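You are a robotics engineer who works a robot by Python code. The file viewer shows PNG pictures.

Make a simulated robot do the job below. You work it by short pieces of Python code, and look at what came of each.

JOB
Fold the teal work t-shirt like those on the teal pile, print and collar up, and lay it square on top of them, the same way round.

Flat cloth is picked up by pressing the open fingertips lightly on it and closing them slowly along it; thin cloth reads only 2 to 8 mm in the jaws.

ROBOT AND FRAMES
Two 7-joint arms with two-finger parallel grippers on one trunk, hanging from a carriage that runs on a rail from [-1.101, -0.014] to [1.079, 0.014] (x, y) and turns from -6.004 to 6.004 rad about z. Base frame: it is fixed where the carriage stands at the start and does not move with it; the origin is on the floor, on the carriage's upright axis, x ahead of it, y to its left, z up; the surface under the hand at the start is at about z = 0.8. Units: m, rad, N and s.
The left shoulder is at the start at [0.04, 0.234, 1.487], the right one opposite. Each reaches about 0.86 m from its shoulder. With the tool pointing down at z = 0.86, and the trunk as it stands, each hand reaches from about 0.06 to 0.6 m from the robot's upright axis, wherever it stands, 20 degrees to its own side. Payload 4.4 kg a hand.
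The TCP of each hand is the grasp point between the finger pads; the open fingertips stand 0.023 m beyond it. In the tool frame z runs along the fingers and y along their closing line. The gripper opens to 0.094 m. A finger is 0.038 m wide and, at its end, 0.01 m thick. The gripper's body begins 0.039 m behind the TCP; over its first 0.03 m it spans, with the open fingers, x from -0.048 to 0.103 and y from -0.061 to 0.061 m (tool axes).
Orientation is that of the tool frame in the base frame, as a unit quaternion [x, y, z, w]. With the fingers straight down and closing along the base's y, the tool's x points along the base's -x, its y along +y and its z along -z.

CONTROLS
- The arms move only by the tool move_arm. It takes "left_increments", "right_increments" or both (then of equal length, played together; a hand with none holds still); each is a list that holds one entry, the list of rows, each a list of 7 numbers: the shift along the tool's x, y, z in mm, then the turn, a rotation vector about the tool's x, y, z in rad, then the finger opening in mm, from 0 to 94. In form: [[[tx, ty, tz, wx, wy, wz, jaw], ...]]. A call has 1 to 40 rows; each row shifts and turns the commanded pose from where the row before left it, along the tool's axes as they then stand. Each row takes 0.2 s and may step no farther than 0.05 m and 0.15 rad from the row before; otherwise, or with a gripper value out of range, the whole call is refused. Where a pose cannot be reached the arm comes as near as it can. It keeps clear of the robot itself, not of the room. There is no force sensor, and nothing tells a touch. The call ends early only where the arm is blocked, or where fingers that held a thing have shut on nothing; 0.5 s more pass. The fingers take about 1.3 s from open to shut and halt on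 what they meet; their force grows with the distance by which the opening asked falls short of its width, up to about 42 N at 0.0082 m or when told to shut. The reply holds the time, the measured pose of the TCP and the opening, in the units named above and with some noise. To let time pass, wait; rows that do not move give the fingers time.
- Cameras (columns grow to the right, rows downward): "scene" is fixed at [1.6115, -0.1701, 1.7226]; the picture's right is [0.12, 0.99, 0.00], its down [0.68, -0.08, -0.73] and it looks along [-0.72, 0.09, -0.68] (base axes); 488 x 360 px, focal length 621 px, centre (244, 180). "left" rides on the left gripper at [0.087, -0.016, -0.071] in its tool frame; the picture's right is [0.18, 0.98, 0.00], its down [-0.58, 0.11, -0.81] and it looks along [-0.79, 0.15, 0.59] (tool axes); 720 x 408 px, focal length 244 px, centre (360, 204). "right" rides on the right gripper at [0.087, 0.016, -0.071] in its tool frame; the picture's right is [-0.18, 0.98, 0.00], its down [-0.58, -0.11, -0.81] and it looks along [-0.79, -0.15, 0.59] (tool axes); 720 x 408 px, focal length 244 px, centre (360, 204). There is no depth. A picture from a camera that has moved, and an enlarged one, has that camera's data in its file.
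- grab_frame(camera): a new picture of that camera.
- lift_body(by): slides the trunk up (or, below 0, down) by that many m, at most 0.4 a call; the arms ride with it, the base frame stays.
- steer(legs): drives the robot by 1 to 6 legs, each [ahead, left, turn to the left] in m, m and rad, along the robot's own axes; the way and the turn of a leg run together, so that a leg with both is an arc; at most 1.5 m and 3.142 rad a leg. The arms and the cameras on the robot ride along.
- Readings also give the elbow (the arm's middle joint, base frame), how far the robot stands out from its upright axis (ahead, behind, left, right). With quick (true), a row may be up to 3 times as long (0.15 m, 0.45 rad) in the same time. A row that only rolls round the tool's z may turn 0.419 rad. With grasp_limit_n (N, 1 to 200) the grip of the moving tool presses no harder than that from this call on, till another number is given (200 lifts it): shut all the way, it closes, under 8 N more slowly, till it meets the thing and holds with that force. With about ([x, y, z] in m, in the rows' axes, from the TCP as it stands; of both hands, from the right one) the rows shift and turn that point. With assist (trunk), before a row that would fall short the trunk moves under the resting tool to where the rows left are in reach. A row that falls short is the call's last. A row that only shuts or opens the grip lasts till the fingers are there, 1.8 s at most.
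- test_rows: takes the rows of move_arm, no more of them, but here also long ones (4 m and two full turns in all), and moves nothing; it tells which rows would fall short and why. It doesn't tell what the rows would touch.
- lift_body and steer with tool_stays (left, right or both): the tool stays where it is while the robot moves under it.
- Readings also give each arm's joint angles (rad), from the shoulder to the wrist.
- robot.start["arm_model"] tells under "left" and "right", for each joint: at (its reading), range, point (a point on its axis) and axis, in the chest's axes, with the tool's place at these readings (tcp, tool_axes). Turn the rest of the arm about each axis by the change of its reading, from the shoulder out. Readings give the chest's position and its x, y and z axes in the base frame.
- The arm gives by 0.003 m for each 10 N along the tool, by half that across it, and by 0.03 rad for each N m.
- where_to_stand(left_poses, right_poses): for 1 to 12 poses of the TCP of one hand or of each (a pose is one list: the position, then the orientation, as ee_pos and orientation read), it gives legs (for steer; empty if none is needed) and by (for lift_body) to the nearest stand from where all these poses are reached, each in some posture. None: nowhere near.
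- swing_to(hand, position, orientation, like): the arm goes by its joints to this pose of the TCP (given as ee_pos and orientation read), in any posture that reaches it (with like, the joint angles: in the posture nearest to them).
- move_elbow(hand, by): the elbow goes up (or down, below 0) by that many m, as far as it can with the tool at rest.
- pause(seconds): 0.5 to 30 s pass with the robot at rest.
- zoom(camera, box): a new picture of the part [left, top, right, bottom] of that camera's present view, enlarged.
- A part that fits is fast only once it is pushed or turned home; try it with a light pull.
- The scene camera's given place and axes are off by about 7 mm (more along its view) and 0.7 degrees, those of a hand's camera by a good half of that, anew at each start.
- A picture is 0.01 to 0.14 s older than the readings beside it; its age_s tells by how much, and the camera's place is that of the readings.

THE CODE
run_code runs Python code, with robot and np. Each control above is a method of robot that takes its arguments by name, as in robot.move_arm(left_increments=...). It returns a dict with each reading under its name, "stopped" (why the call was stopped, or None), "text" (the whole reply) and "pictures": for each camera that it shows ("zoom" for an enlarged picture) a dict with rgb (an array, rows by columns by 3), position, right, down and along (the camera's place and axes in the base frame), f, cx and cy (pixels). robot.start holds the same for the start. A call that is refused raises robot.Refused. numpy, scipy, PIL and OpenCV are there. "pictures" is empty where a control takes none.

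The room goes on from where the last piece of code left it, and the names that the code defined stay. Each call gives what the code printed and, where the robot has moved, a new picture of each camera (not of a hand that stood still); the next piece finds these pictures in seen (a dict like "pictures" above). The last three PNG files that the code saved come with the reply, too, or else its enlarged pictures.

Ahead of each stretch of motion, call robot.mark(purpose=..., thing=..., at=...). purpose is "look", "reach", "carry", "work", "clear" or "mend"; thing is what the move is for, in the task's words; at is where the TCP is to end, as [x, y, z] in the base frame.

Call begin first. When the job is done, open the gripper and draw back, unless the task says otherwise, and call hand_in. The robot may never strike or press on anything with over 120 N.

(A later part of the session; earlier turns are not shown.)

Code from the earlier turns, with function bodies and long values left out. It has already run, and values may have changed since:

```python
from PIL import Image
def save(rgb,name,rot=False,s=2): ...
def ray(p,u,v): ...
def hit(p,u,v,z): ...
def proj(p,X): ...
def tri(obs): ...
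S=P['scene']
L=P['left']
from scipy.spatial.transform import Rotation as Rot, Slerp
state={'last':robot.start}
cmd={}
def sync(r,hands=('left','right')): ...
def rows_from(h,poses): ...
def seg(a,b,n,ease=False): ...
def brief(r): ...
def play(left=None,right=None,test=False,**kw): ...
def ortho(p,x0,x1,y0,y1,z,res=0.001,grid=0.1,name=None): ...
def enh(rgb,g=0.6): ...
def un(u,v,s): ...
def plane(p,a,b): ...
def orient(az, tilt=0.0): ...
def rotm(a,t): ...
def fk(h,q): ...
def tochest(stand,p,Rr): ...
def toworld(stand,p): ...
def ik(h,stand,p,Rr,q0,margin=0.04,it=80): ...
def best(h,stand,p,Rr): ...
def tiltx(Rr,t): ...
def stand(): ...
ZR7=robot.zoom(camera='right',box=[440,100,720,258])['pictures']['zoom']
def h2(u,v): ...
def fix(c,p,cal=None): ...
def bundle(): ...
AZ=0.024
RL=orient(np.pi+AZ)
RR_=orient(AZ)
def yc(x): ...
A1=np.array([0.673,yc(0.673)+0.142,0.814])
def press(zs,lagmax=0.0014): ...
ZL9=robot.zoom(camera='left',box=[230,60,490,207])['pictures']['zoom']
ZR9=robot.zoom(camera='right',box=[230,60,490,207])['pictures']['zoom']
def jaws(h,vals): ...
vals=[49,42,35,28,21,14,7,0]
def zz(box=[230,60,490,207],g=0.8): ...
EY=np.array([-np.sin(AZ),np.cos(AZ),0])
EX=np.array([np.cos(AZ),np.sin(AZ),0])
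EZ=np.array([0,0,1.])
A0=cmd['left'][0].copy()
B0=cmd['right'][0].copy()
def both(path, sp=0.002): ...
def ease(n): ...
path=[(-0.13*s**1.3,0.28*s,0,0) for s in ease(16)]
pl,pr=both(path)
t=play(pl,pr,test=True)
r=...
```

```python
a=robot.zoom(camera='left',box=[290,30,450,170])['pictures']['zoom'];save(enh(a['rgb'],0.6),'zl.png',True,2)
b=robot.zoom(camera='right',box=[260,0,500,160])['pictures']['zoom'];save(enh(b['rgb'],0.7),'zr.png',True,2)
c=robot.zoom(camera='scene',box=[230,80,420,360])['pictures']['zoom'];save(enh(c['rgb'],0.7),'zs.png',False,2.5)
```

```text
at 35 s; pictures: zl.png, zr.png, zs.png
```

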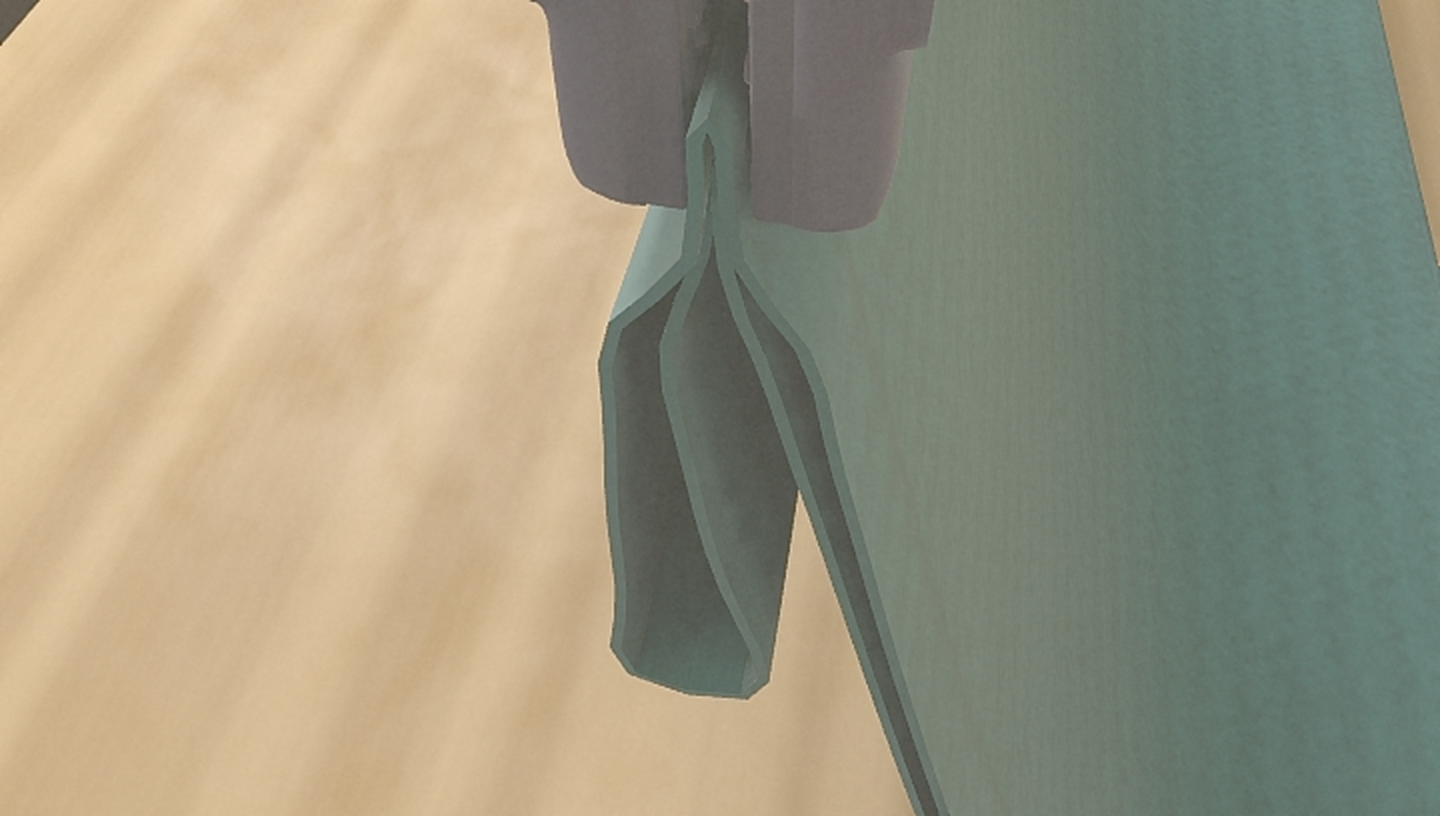

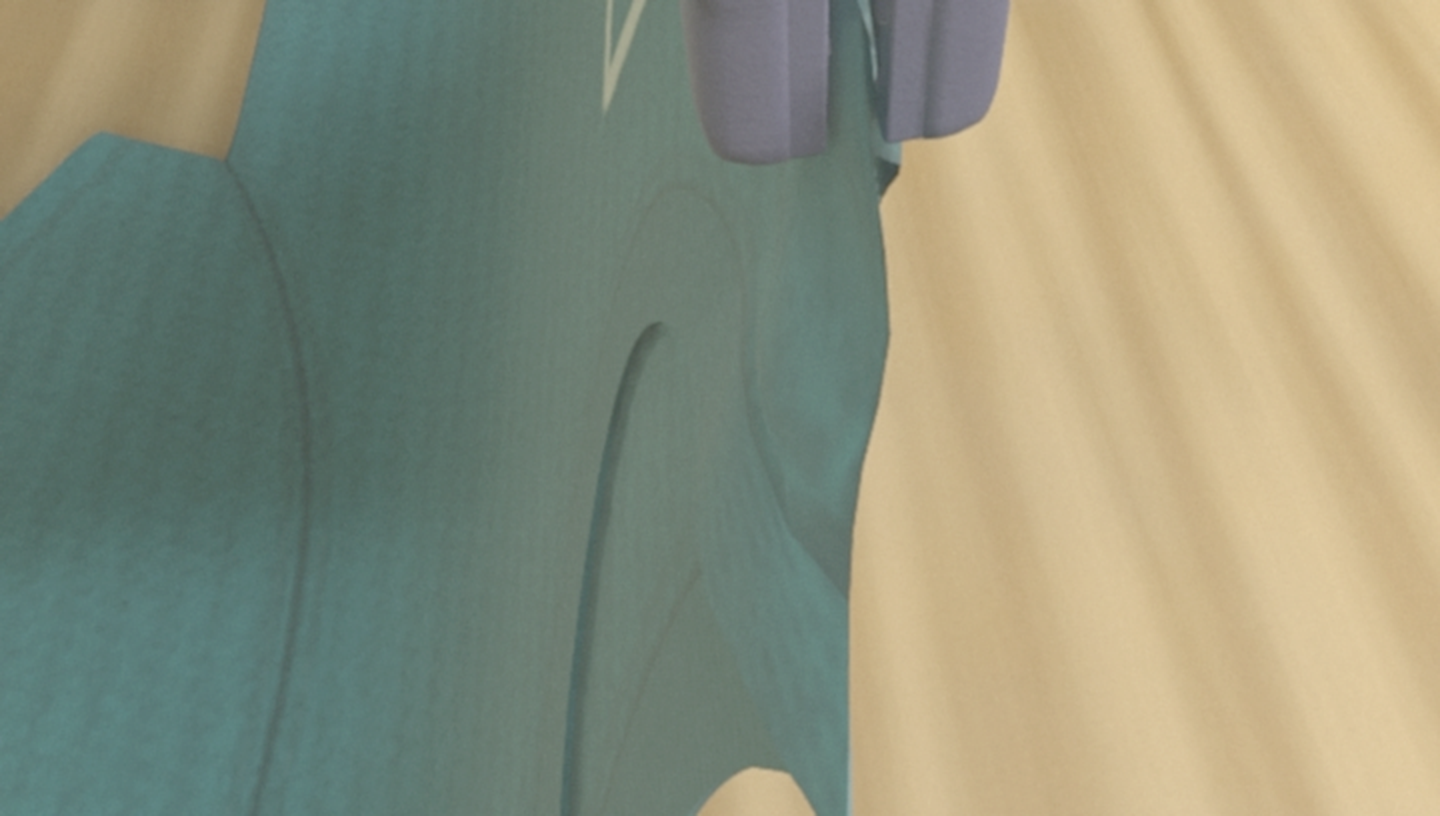

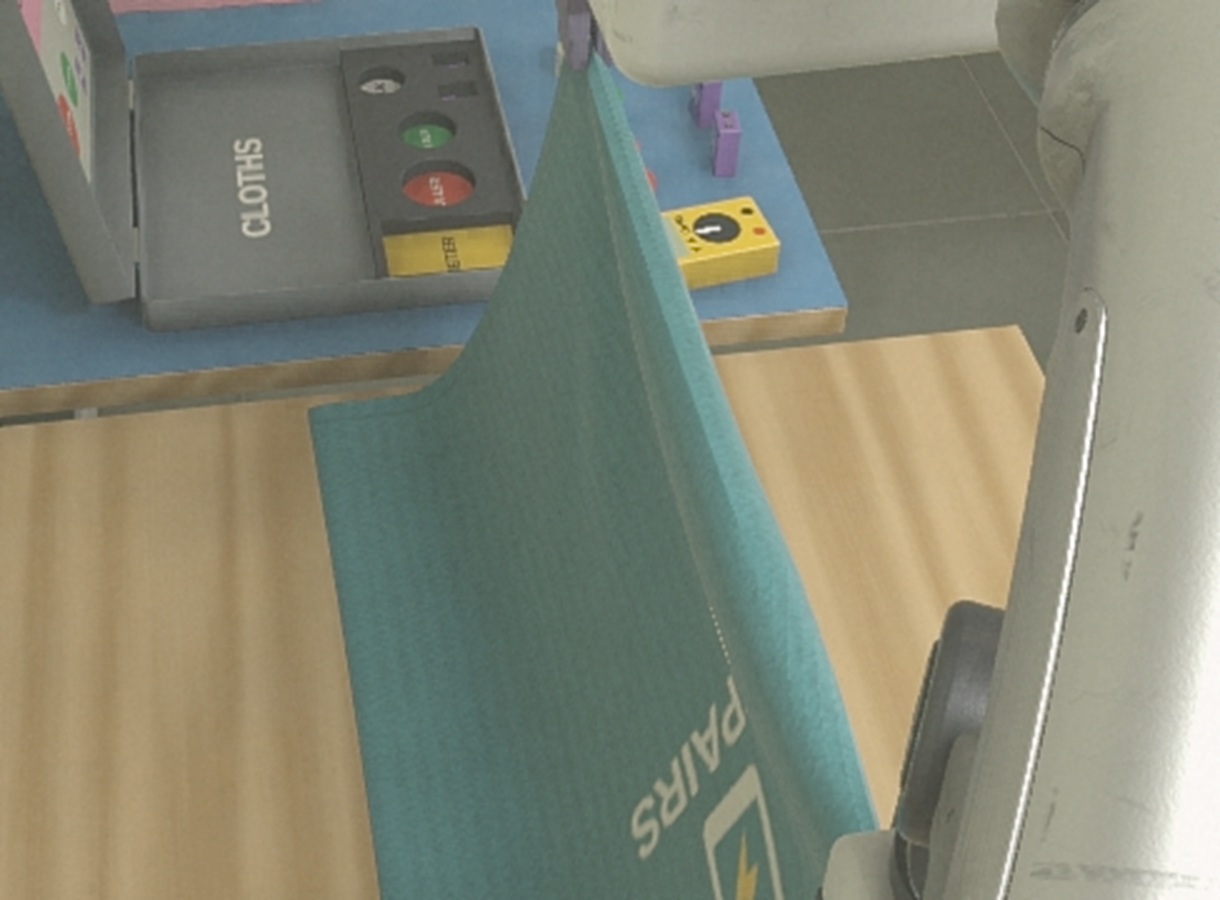

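```python
from scipy.interpolate import PchipInterpolator
def tip_pose(P0,R0,ax,dirv,dy,h,t,off,j):
    Rr=Rot.from_rotvec(ax*t)*R0
    tip=P0-EZ*0.023+dirv*dy+EZ*h+off
    return (tip-Rr.apply([0,0,0.023]),Rr,j)
def both(path):
    pl=[tip_pose(A0,RL,EX,EY,dy,h,t,-EX*sp,j) for dy,h,t,sp,j in path]
    pr=[tip_pose(B0,RR_,EX,EY,dy,h,t,EX*sp,j) for dy,h,t,sp,j in path]
    return pl,pr
def smooth(keys,n):
    K=np.array(keys,float);d=np.r_[0,np.cumsum(np.linalg.norm(np.diff(K[:,:2],axis=0),axis=1))]
    return PchipInterpolator(d/d[-1],K)(ease(n))
keys=[(-0.13,0.28,0,0.002,0),(-0.11,0.25,-0.05,0.0045,0),(0.01,0.12,-0.3,0.0045,0),(0.122,0.024,-0.5,0.004,0),(0.145,0.011,-0.5,0.003,0)]
pl,pr=both(smooth(keys,22))
t=play(pl,pr,test=True)
def shots(rot=True):
    o={c:robot.grab_frame(camera=c)['pictures'][c] for c in('left','right','scene')}
    save(enh(o['left']['rgb'],0.8),'l.png',rot);save(o['right']['rgb'],'r.png',rot);save(enh(o['scene']['rgb'],0.8),'s.png',False,2.5);return o
if 'every row is in reach' in t['text']:
    r=play(pl,pr);brief(r);V4=shots()
```

```text
left hand would fall short: row 22 (row 22: the arm is stretched; short by 0.004 m and 0.0 rad; the last pose is in reach with the trunk moved by -0.1 m; with assist the robot looks for a place from which the rows are in reach)
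at 35 s; pictures: scene
```

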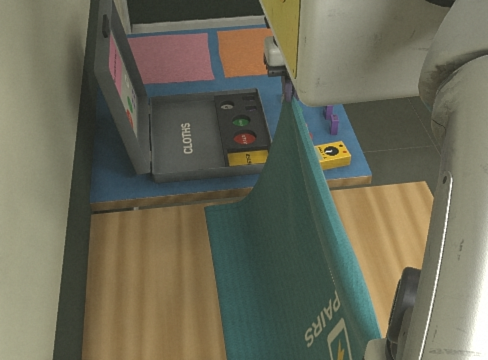

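```python
keys=[(-0.13,0.28,0,0.002,0),(-0.112,0.25,-0.05,0.0045,0),(0.004,0.12,-0.28,0.0045,0),(0.113,0.024,-0.43,0.004,0),(0.135,0.011,-0.43,0.003,0)]
pl,pr=both(smooth(keys,22))
t=play(pl,pr,test=True)
if 'every row is in reach' in t['text']:
    r=play(pl,pr);brief(r);V4=shots()
```

```text
every row is in reach
t 40.3 stopped None
left [0.6654, 0.3006, 0.8138] [-0.012, 0.977, -0.211, 0.003] open 0.0036 elbow [0.663, 0.183, 1.231] q [0.384, 0.396, -1.086, 0.569, 1.051, -1.07, -1.457]
right [1.2891, 0.3152, 0.8148] [0.977, 0.012, 0.004, 0.214] open 0.0036 elbow [1.344, 0.175, 1.208] q [0.234, 0.304, -0.723, 0.745, 0.679, -1.216, -1.328]
base [1.0234, 0.0137, 1.617] chest [1.0243, 0.0128, 1.5561] out [0.43, 0.09, 0.46, 0.4]
at 40 s; pictures: scene, right, left, l.png, r.png, s.png
```

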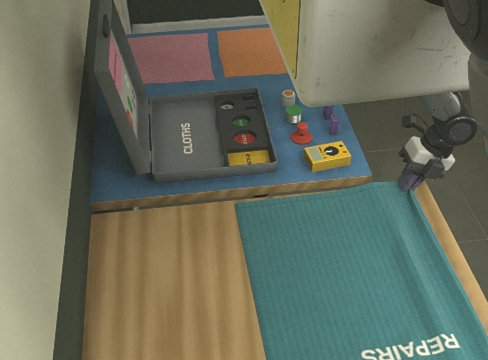

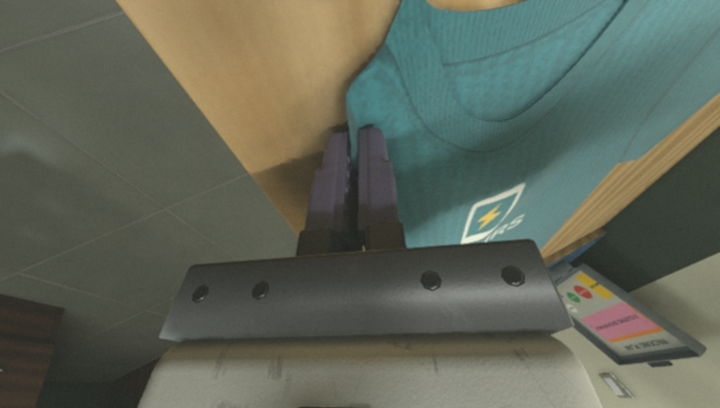

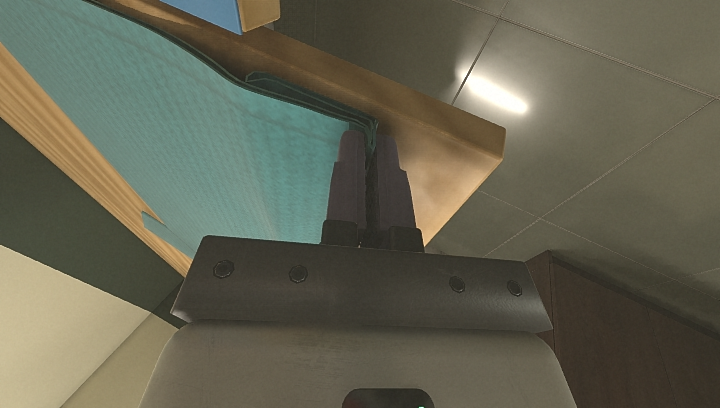

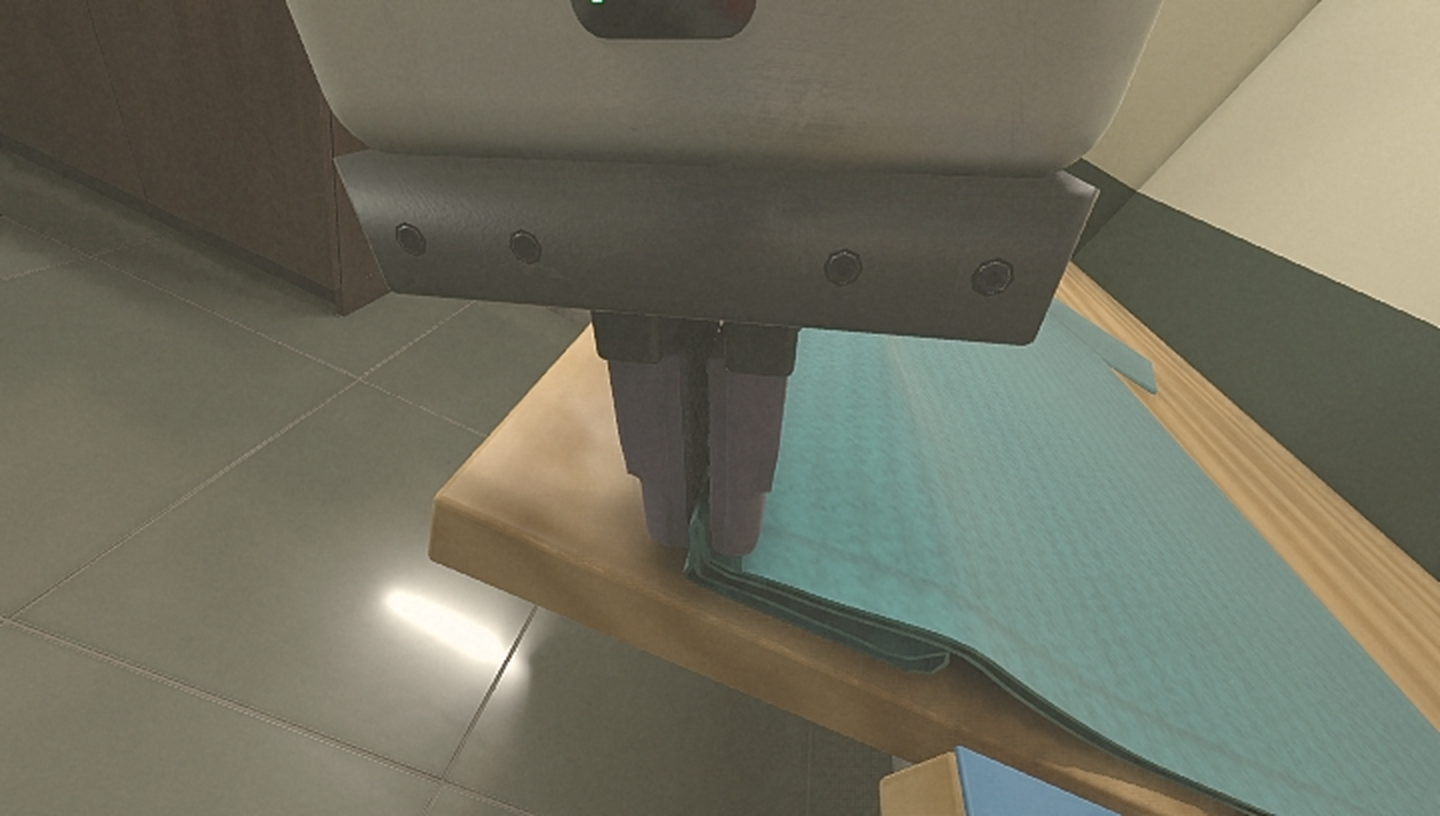

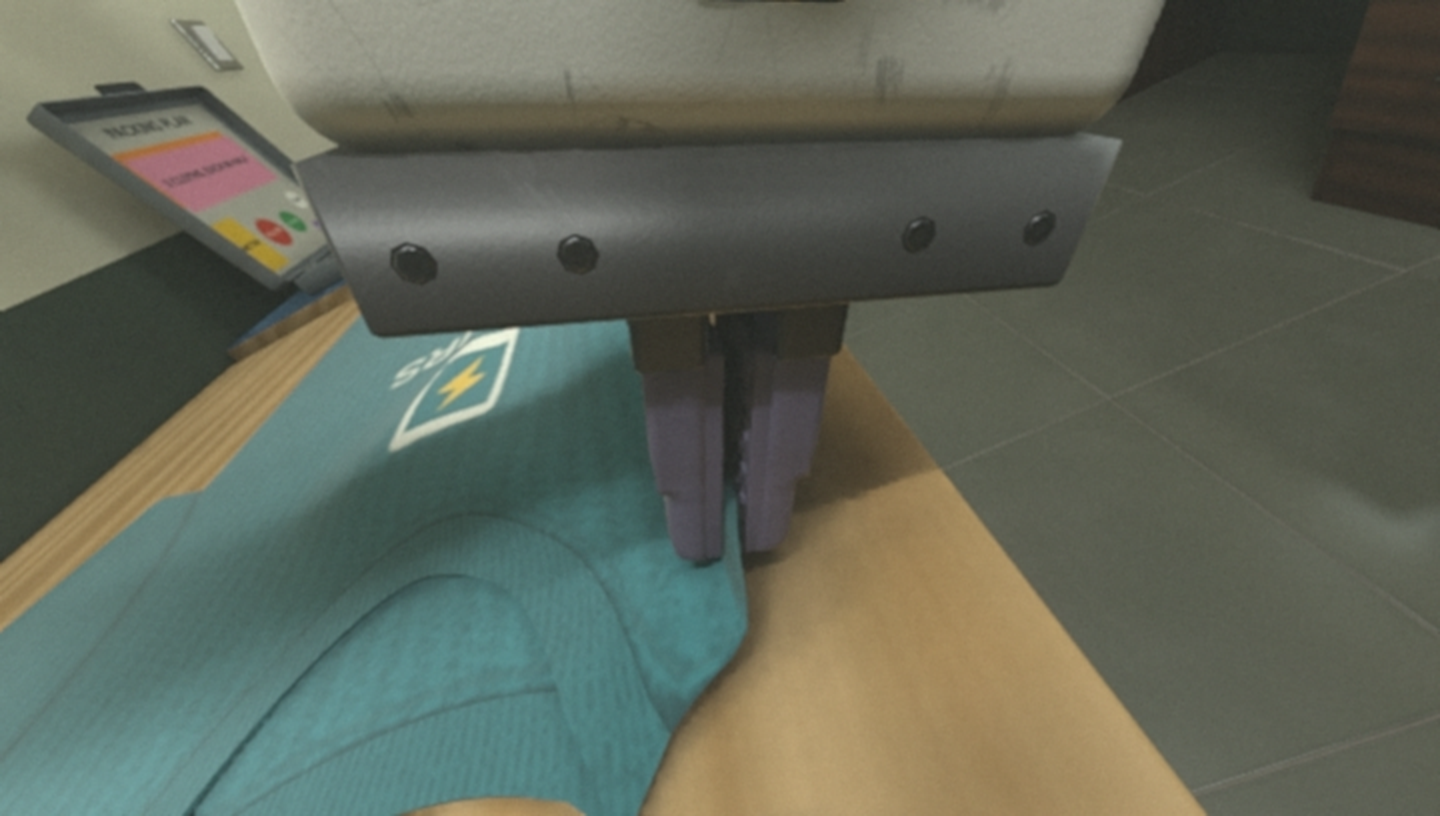

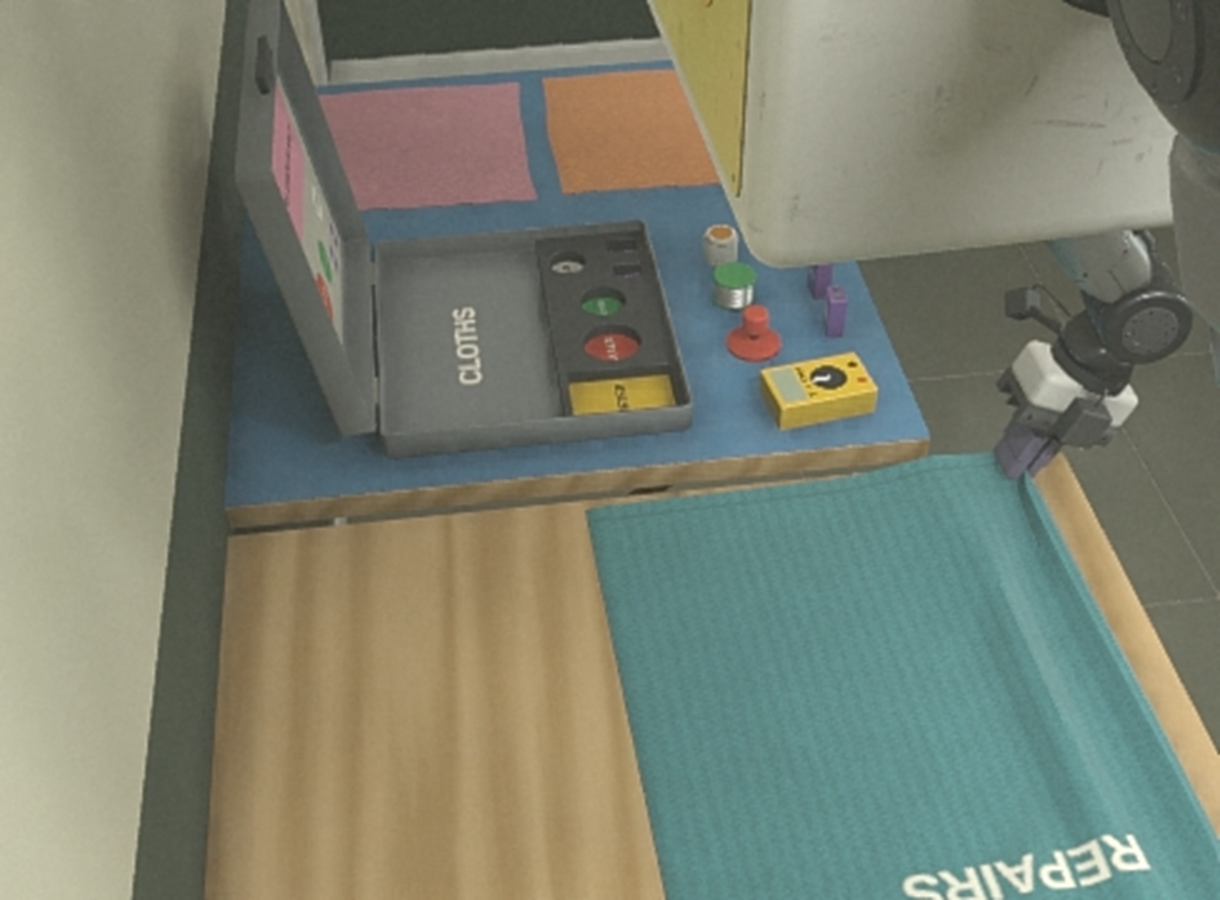

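```python
Sf=fix('scene',V4['scene'])
e1=hit(Sf,587/2.5,508/2.5,0.784);e2=hit(Sf,664/2.5,898/2.5,0.784);print(e1,e2)
robot.mark(purpose='clear',thing='teal t-shirt, first fold',at=[1.29,0.32,0.86])
pl,pr=both([(0.135,0.013,-0.43,0.002,10),(0.135,0.016,-0.43,0.002,20),(0.136,0.019,-0.43,0.002,26),(0.139,0.028,-0.42,0.002,28),(0.143,0.045,-0.38,0.002,30),(0.14,0.07,-0.3,0.002,34)])
r=play(pl,pr)
ya=e1[1]+0.106;yb=ya+AZ*0.62
robot.mark(purpose='reach',thing='teal t-shirt, fold line of its second side',at=[1.295,float(yb),0.805])
pl=seg(cmd['left'],([0.68,ya,0.90],RL,56),9,True);pr=seg(cmd['right'],([1.30,yb,0.90],RR_,56),9,True)
r=play(pl,pr);brief(r);V5=shots()
a=ortho(fix('left',V5['left']),0.6,1.4,-0.25,0.40,0.787,0.0009,0.05);b=ortho(fix('right',V5['right']),0.6,1.4,-0.25,0.40,0.787,0.0009,0.05)
Image.fromarray(np.hstack([a,b])).save('o.png')
```

```text
[ 0.6589 -0.0814  0.784 ] [ 1.0421 -0.0704  0.784 ]
t 44.5 stopped None
left [0.6806, 0.0245, 0.8995] [-0.012, 1.0, -0.002, 0.002] open 0.0561 elbow [0.505, -0.051, 1.327] q [-0.398, 0.944, -1.042, 1.716, 0.07, -0.716, -0.377]
right [1.3007, 0.0385, 0.9003] [1.0, 0.013, 0.001, 0.0] open 0.0564 elbow [1.48, -0.096, 1.3] q [-0.668, 0.663, -0.651, 1.758, 0.012, -0.855, -0.665]
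base [1.0234, 0.0137, 1.617] chest [1.0244, 0.013, 1.556] out [0.29, 0.21, 0.6, 0.54]
at 44 s; pictures: scene, right, left, r.png, s.png, o.png
```

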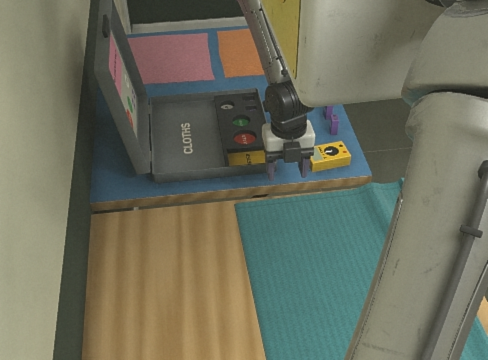

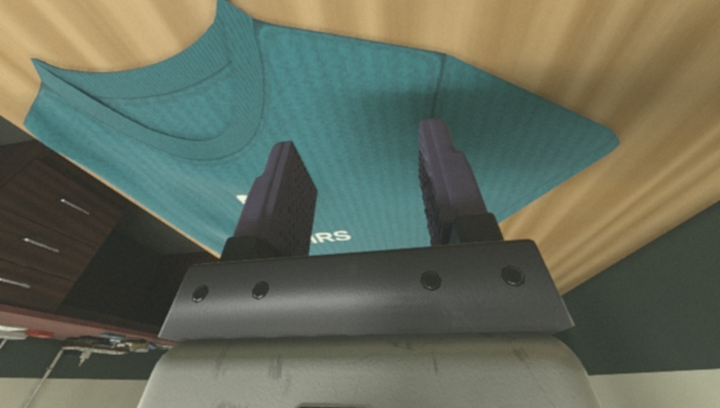

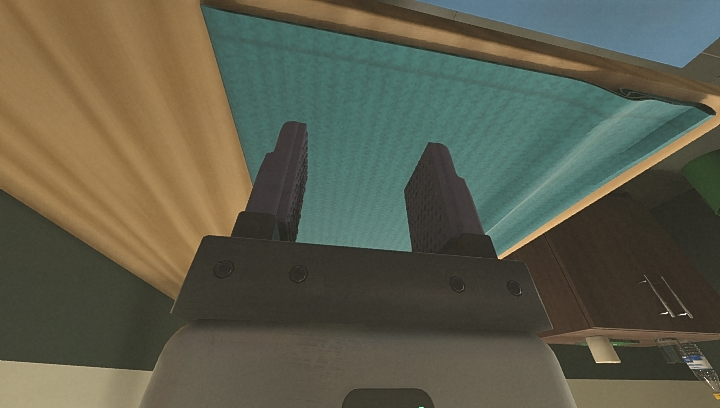

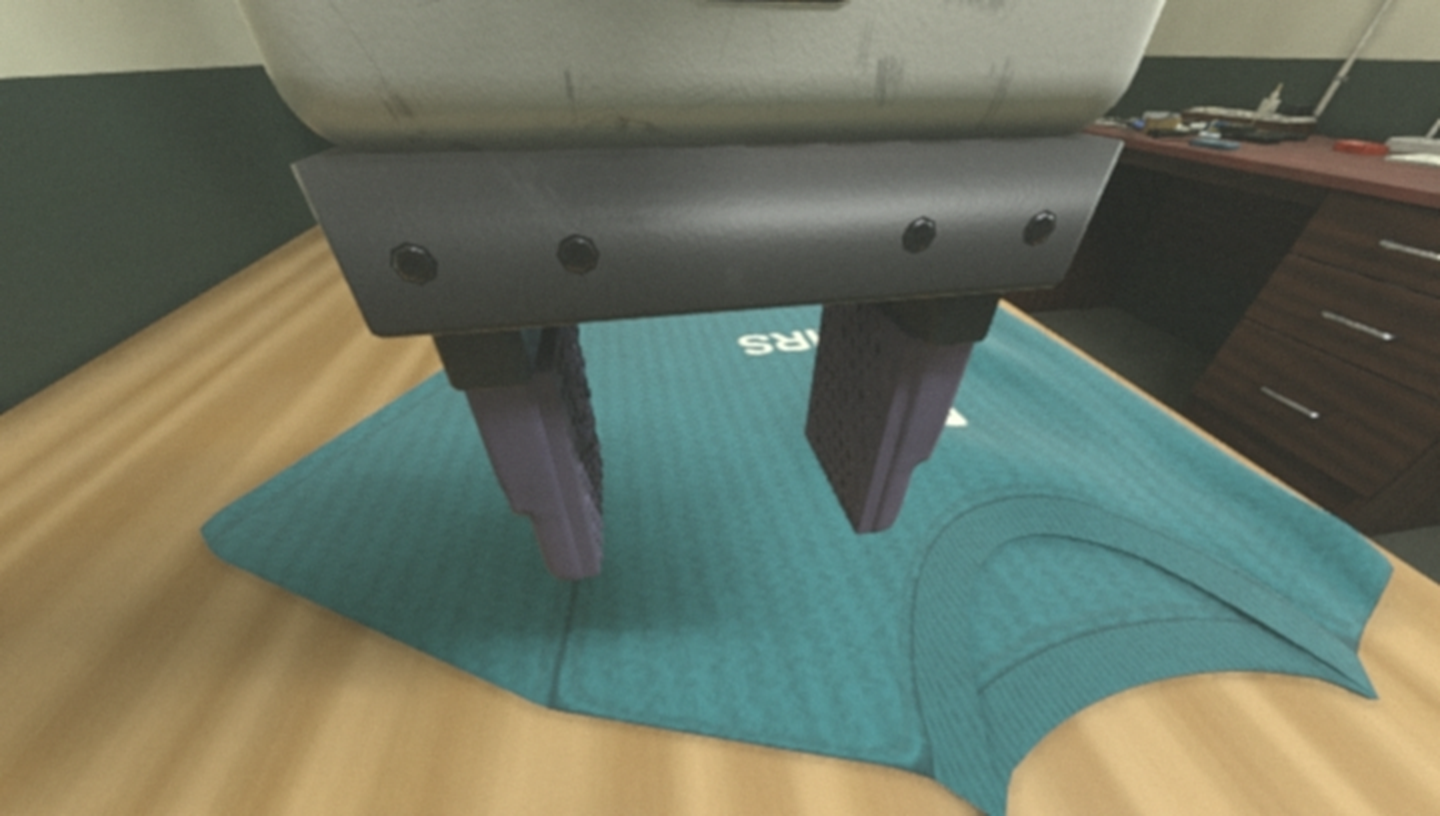

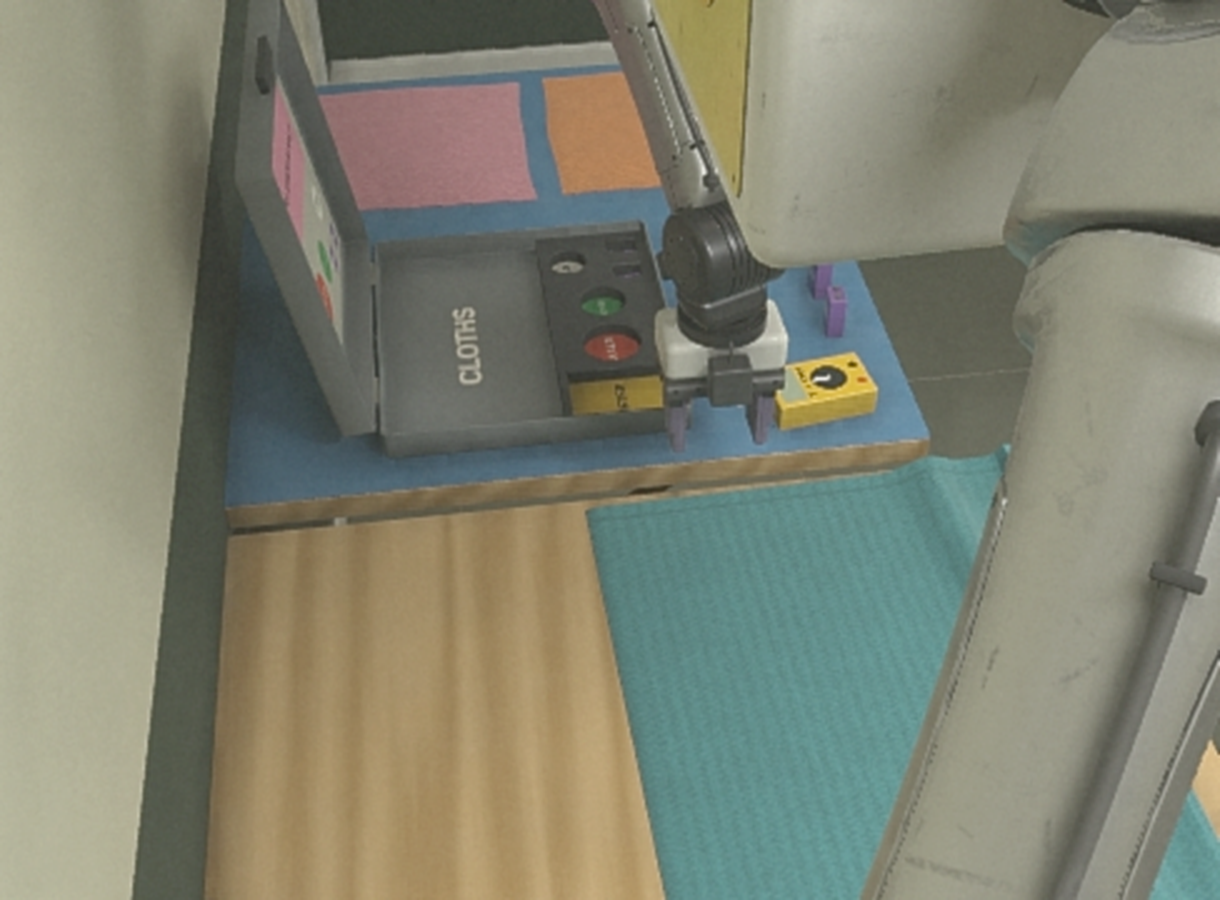

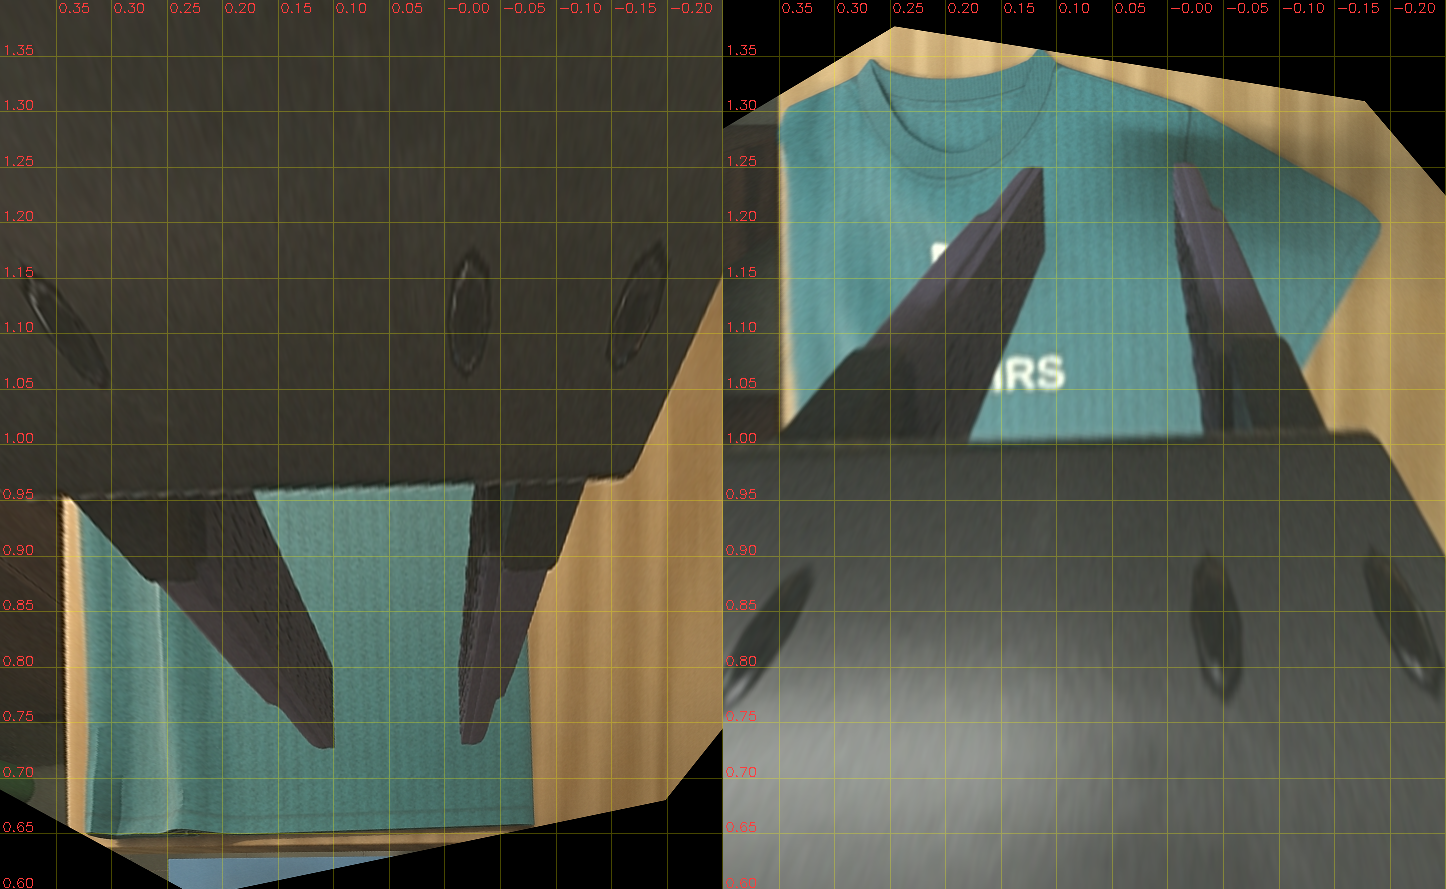

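```python
a=robot.zoom(camera='left',box=[580,60,720,140])['pictures']['zoom'];save(enh(a['rgb'],0.6),'zl.png',True,2);ZL10=a
b=robot.zoom(camera='right',box=[0,0,280,158])['pictures']['zoom'];save(enh(b['rgb'],0.8),'zr.png',True,2);ZR10=b
Lf=fix('left',V5['left']);Rf=fix('right',V5['right'])
print('hem-',hit(Lf,201,5,0.784),'side',hit(Lf,250,180,0.784))
print('shoulder-',hit(Rf,*un(551,708,2),0.784),'collar seam-',hit(Rf,*un(934,777,2),0.784),'neck-',hit(Rf,*un(1003,815,2),0.784),'neck+',hit(Rf,*un(1377,698,2),0.79),'S end',hit(Rf,*un(738,345,2),0.785))
print('S end flat',hit(fix('right',ZR7),*h2(620,603),0.785))
print('case rim',tri([(fix('scene',S),830/3,486/3),(fix('left',L),*un(1027,579,2))]))
```

```text
hem- [ 0.6594 -0.0815  0.784 ] side [ 0.8234 -0.0771  0.784 ]
shoulder- [ 1.3033 -0.0209  0.784 ] collar seam- [1.3432 0.102  0.784 ] neck- [1.3554 0.1179 0.784 ] neck+ [1.3475 0.2639 0.79  ] S end [1.0606 0.0923 0.785 ]
S end flat [ 1.0748 -0.061   0.785 ]
case rim (array([0.5895, 0.0196, 0.8309]), [array([0., 0.]), array([-0.1, -0. ])])
at 44 s; pictures: zl.png, zr.png
```

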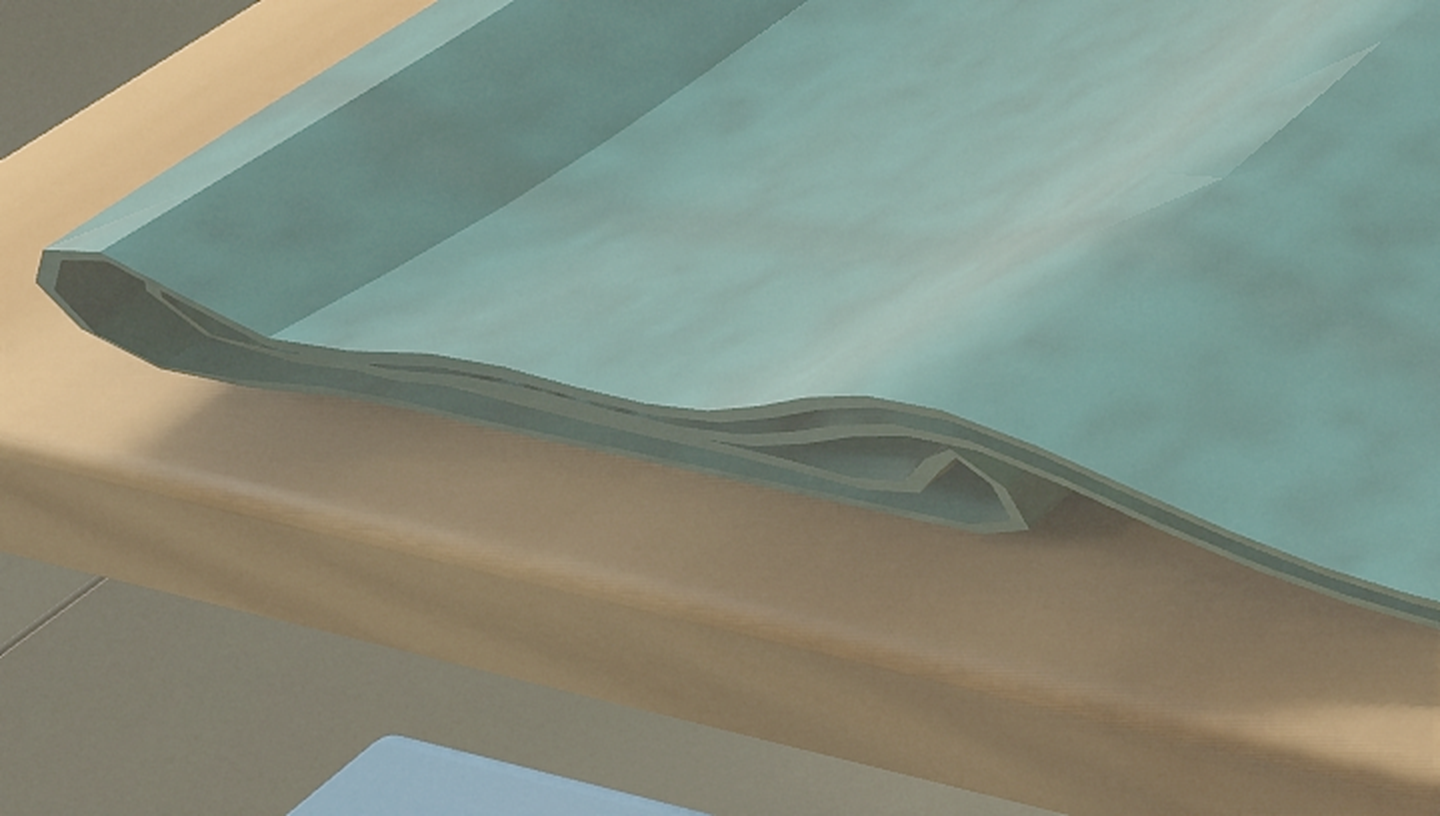

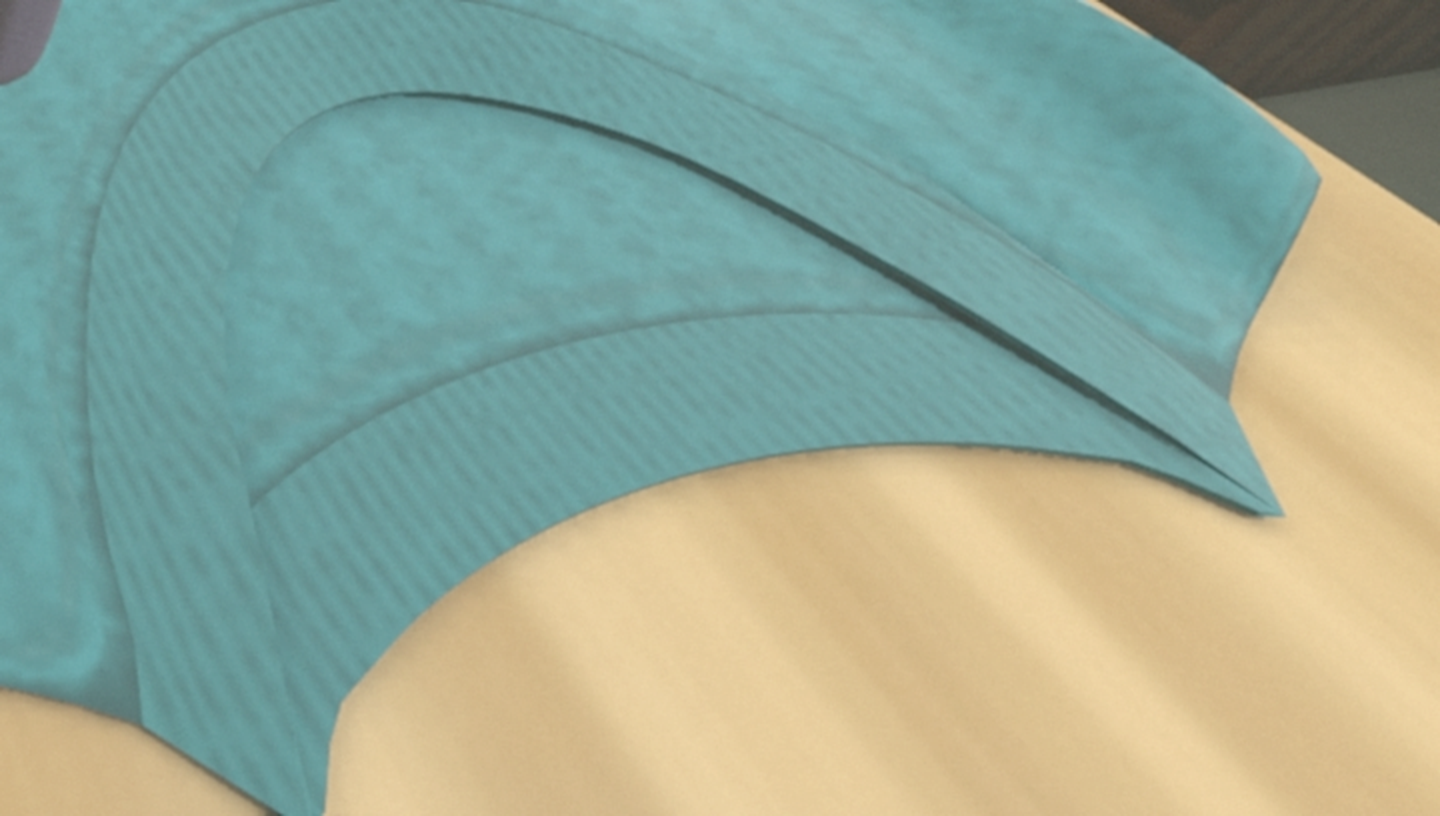

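```python
Zf=fix('left',ZL10)
print('crease',hit(Zf,*un(37,283,2),0.795),'flap end',hit(Zf,*un(1028,530,2),0.782))
AZ=0.038
RL=orient(np.pi+AZ);RR_=orient(AZ)
EY=np.array([-np.sin(AZ),np.cos(AZ),0]);EX=np.array([np.cos(AZ),np.sin(AZ),0])
A0=np.array([0.679,0.0255,0.8055]);B0=np.array([1.297,0.049,0.8055])
pl=seg(cmd['left'],(A0+EZ*0.008,RL,56),5,True)+[(A0+EZ*0.002,RL,56),(A0-EZ*0.0018,RL,56)]
pr=seg(cmd['right'],(B0+EZ*0.008,RR_,56),5,True)+[(B0+EZ*0.002,RR_,56),(B0-EZ*0.0018,RR_,56)]
r=play(pl,pr);print(r['left_ee_pos'],r['right_ee_pos'])
if min(r['left_ee_pos'][2],r['right_ee_pos'][2])>0.8045:
    js=[52,48,44,40,36,32,28,24,20,16,12,8,4,0,0,0]
    sh=[min(24,(56-j)/2)/1000 for j in [56]+js[:-1]]
    pl=[(A0-EZ*0.0018+EY*s,RL,j) for s,j in zip(sh,js)];pr=[(B0-EZ*0.0018+EY*s,RR_,j) for s,j in zip(sh,js)]
    r=play(pl,pr);brief(r)
_=zz()
```

```text
crease [0.6461 0.3067 0.795 ] flap end [0.6499 0.226  0.782 ]
[0.6797, 0.0246, 0.8055] [1.2973, 0.0483, 0.8052]
t 55.6 stopped None
left [0.6793, 0.0458, 0.8055] [-0.018, 1.0, -0.003, 0.0] open 0.0046 elbow [0.562, -0.025, 1.264] q [-0.236, 0.733, -1.112, 1.285, 0.166, -0.536, -0.492]
right [1.2959, 0.07, 0.8054] [1.0, 0.02, 0.001, 0.004] open 0.0046 elbow [1.429, -0.047, 1.241] q [-0.431, 0.517, -0.738, 1.332, 0.089, -0.681, -0.763]
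base [1.0234, 0.0137, 1.617] chest [1.0244, 0.0124, 1.556] out [0.29, 0.16, 0.54, 0.48]
at 56 s; pictures: scene, right, left, zl.png, zr.png
```

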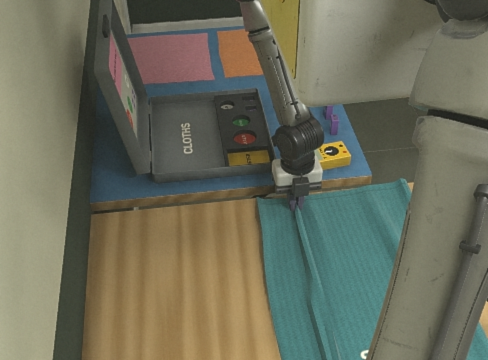

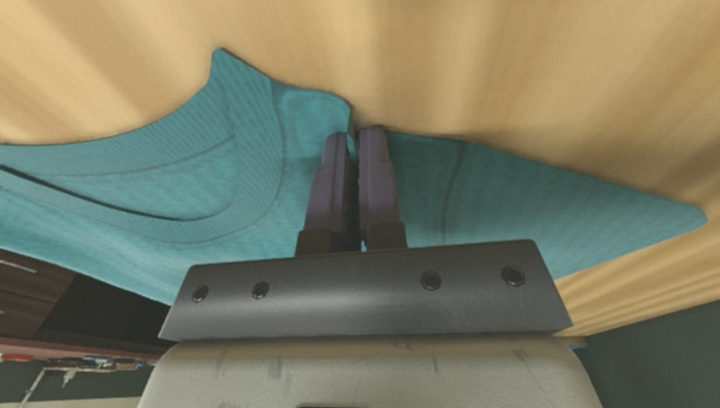

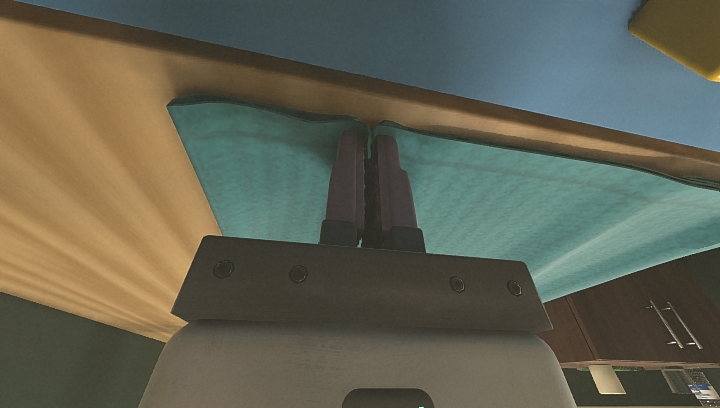

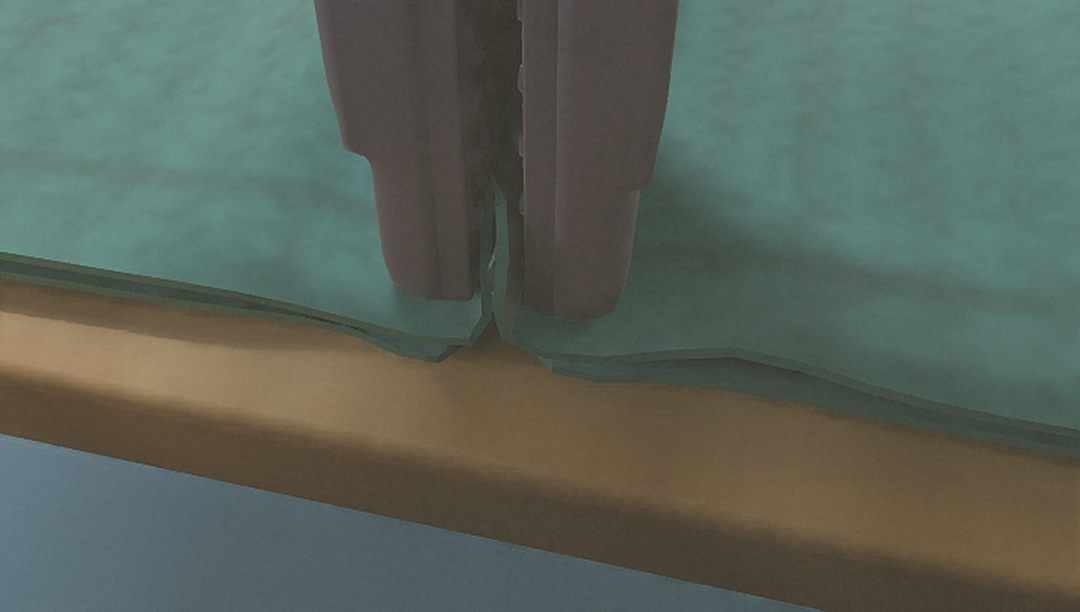

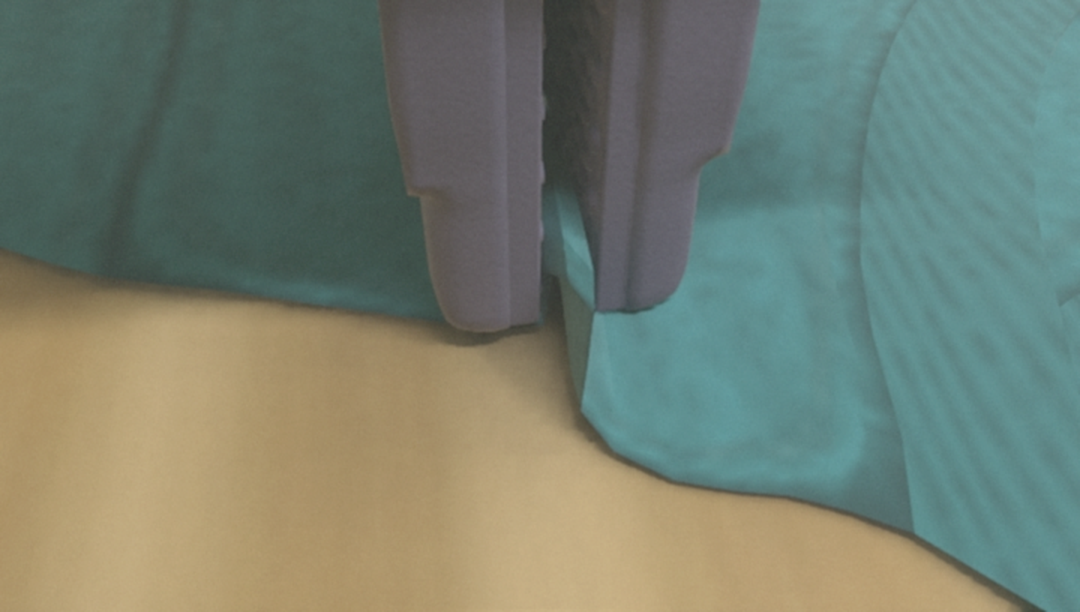

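```python
keys=[(0.024,0.0,0,0.000,0),(0.048,0.05,0,0.003,0),(0.12,0.14,0,0.004,0),(0.21,0.235,0,0.004,0),(0.272,0.275,0,0.004,0)]
pl,pr=both(smooth(keys,18))
t=play(pl,pr,test=True)
if 'every row is in reach' in t['text']:
    robot.mark(purpose='work',thing='teal t-shirt: fold its second side under',at=[float(x) for x in B0+EY*0.008+EZ*0.01])
    r=play(pl,pr);brief(r);V6=shots()
    a=robot.zoom(camera='left',box=[250,0,490,170])['pictures']['zoom'];save(enh(a['rgb'],0.6),'zl.png',True,2)
```

```text
every row is in reach
t 59.7 stopped None
left [0.6661, 0.2966, 1.0797] [-0.018, 1.0, -0.002, 0.001] open 0.0043 elbow [0.461, 0.081, 1.377] q [0.197, 1.115, -0.958, 2.032, 0.798, -1.213, -0.702]
right [1.2907, 0.3205, 1.0796] [1.0, 0.019, 0.002, 0.003] open 0.0043 elbow [1.507, 0.079, 1.277] q [-0.084, 0.777, -0.552, 2.087, 0.585, -1.55, -0.827]
base [1.0234, 0.0137, 1.617] chest [1.0243, 0.0128, 1.5571] out [0.36, 0.09, 0.64, 0.57]
at 61 s; pictures: scene, right, left, r.png, s.png, zl.png
```

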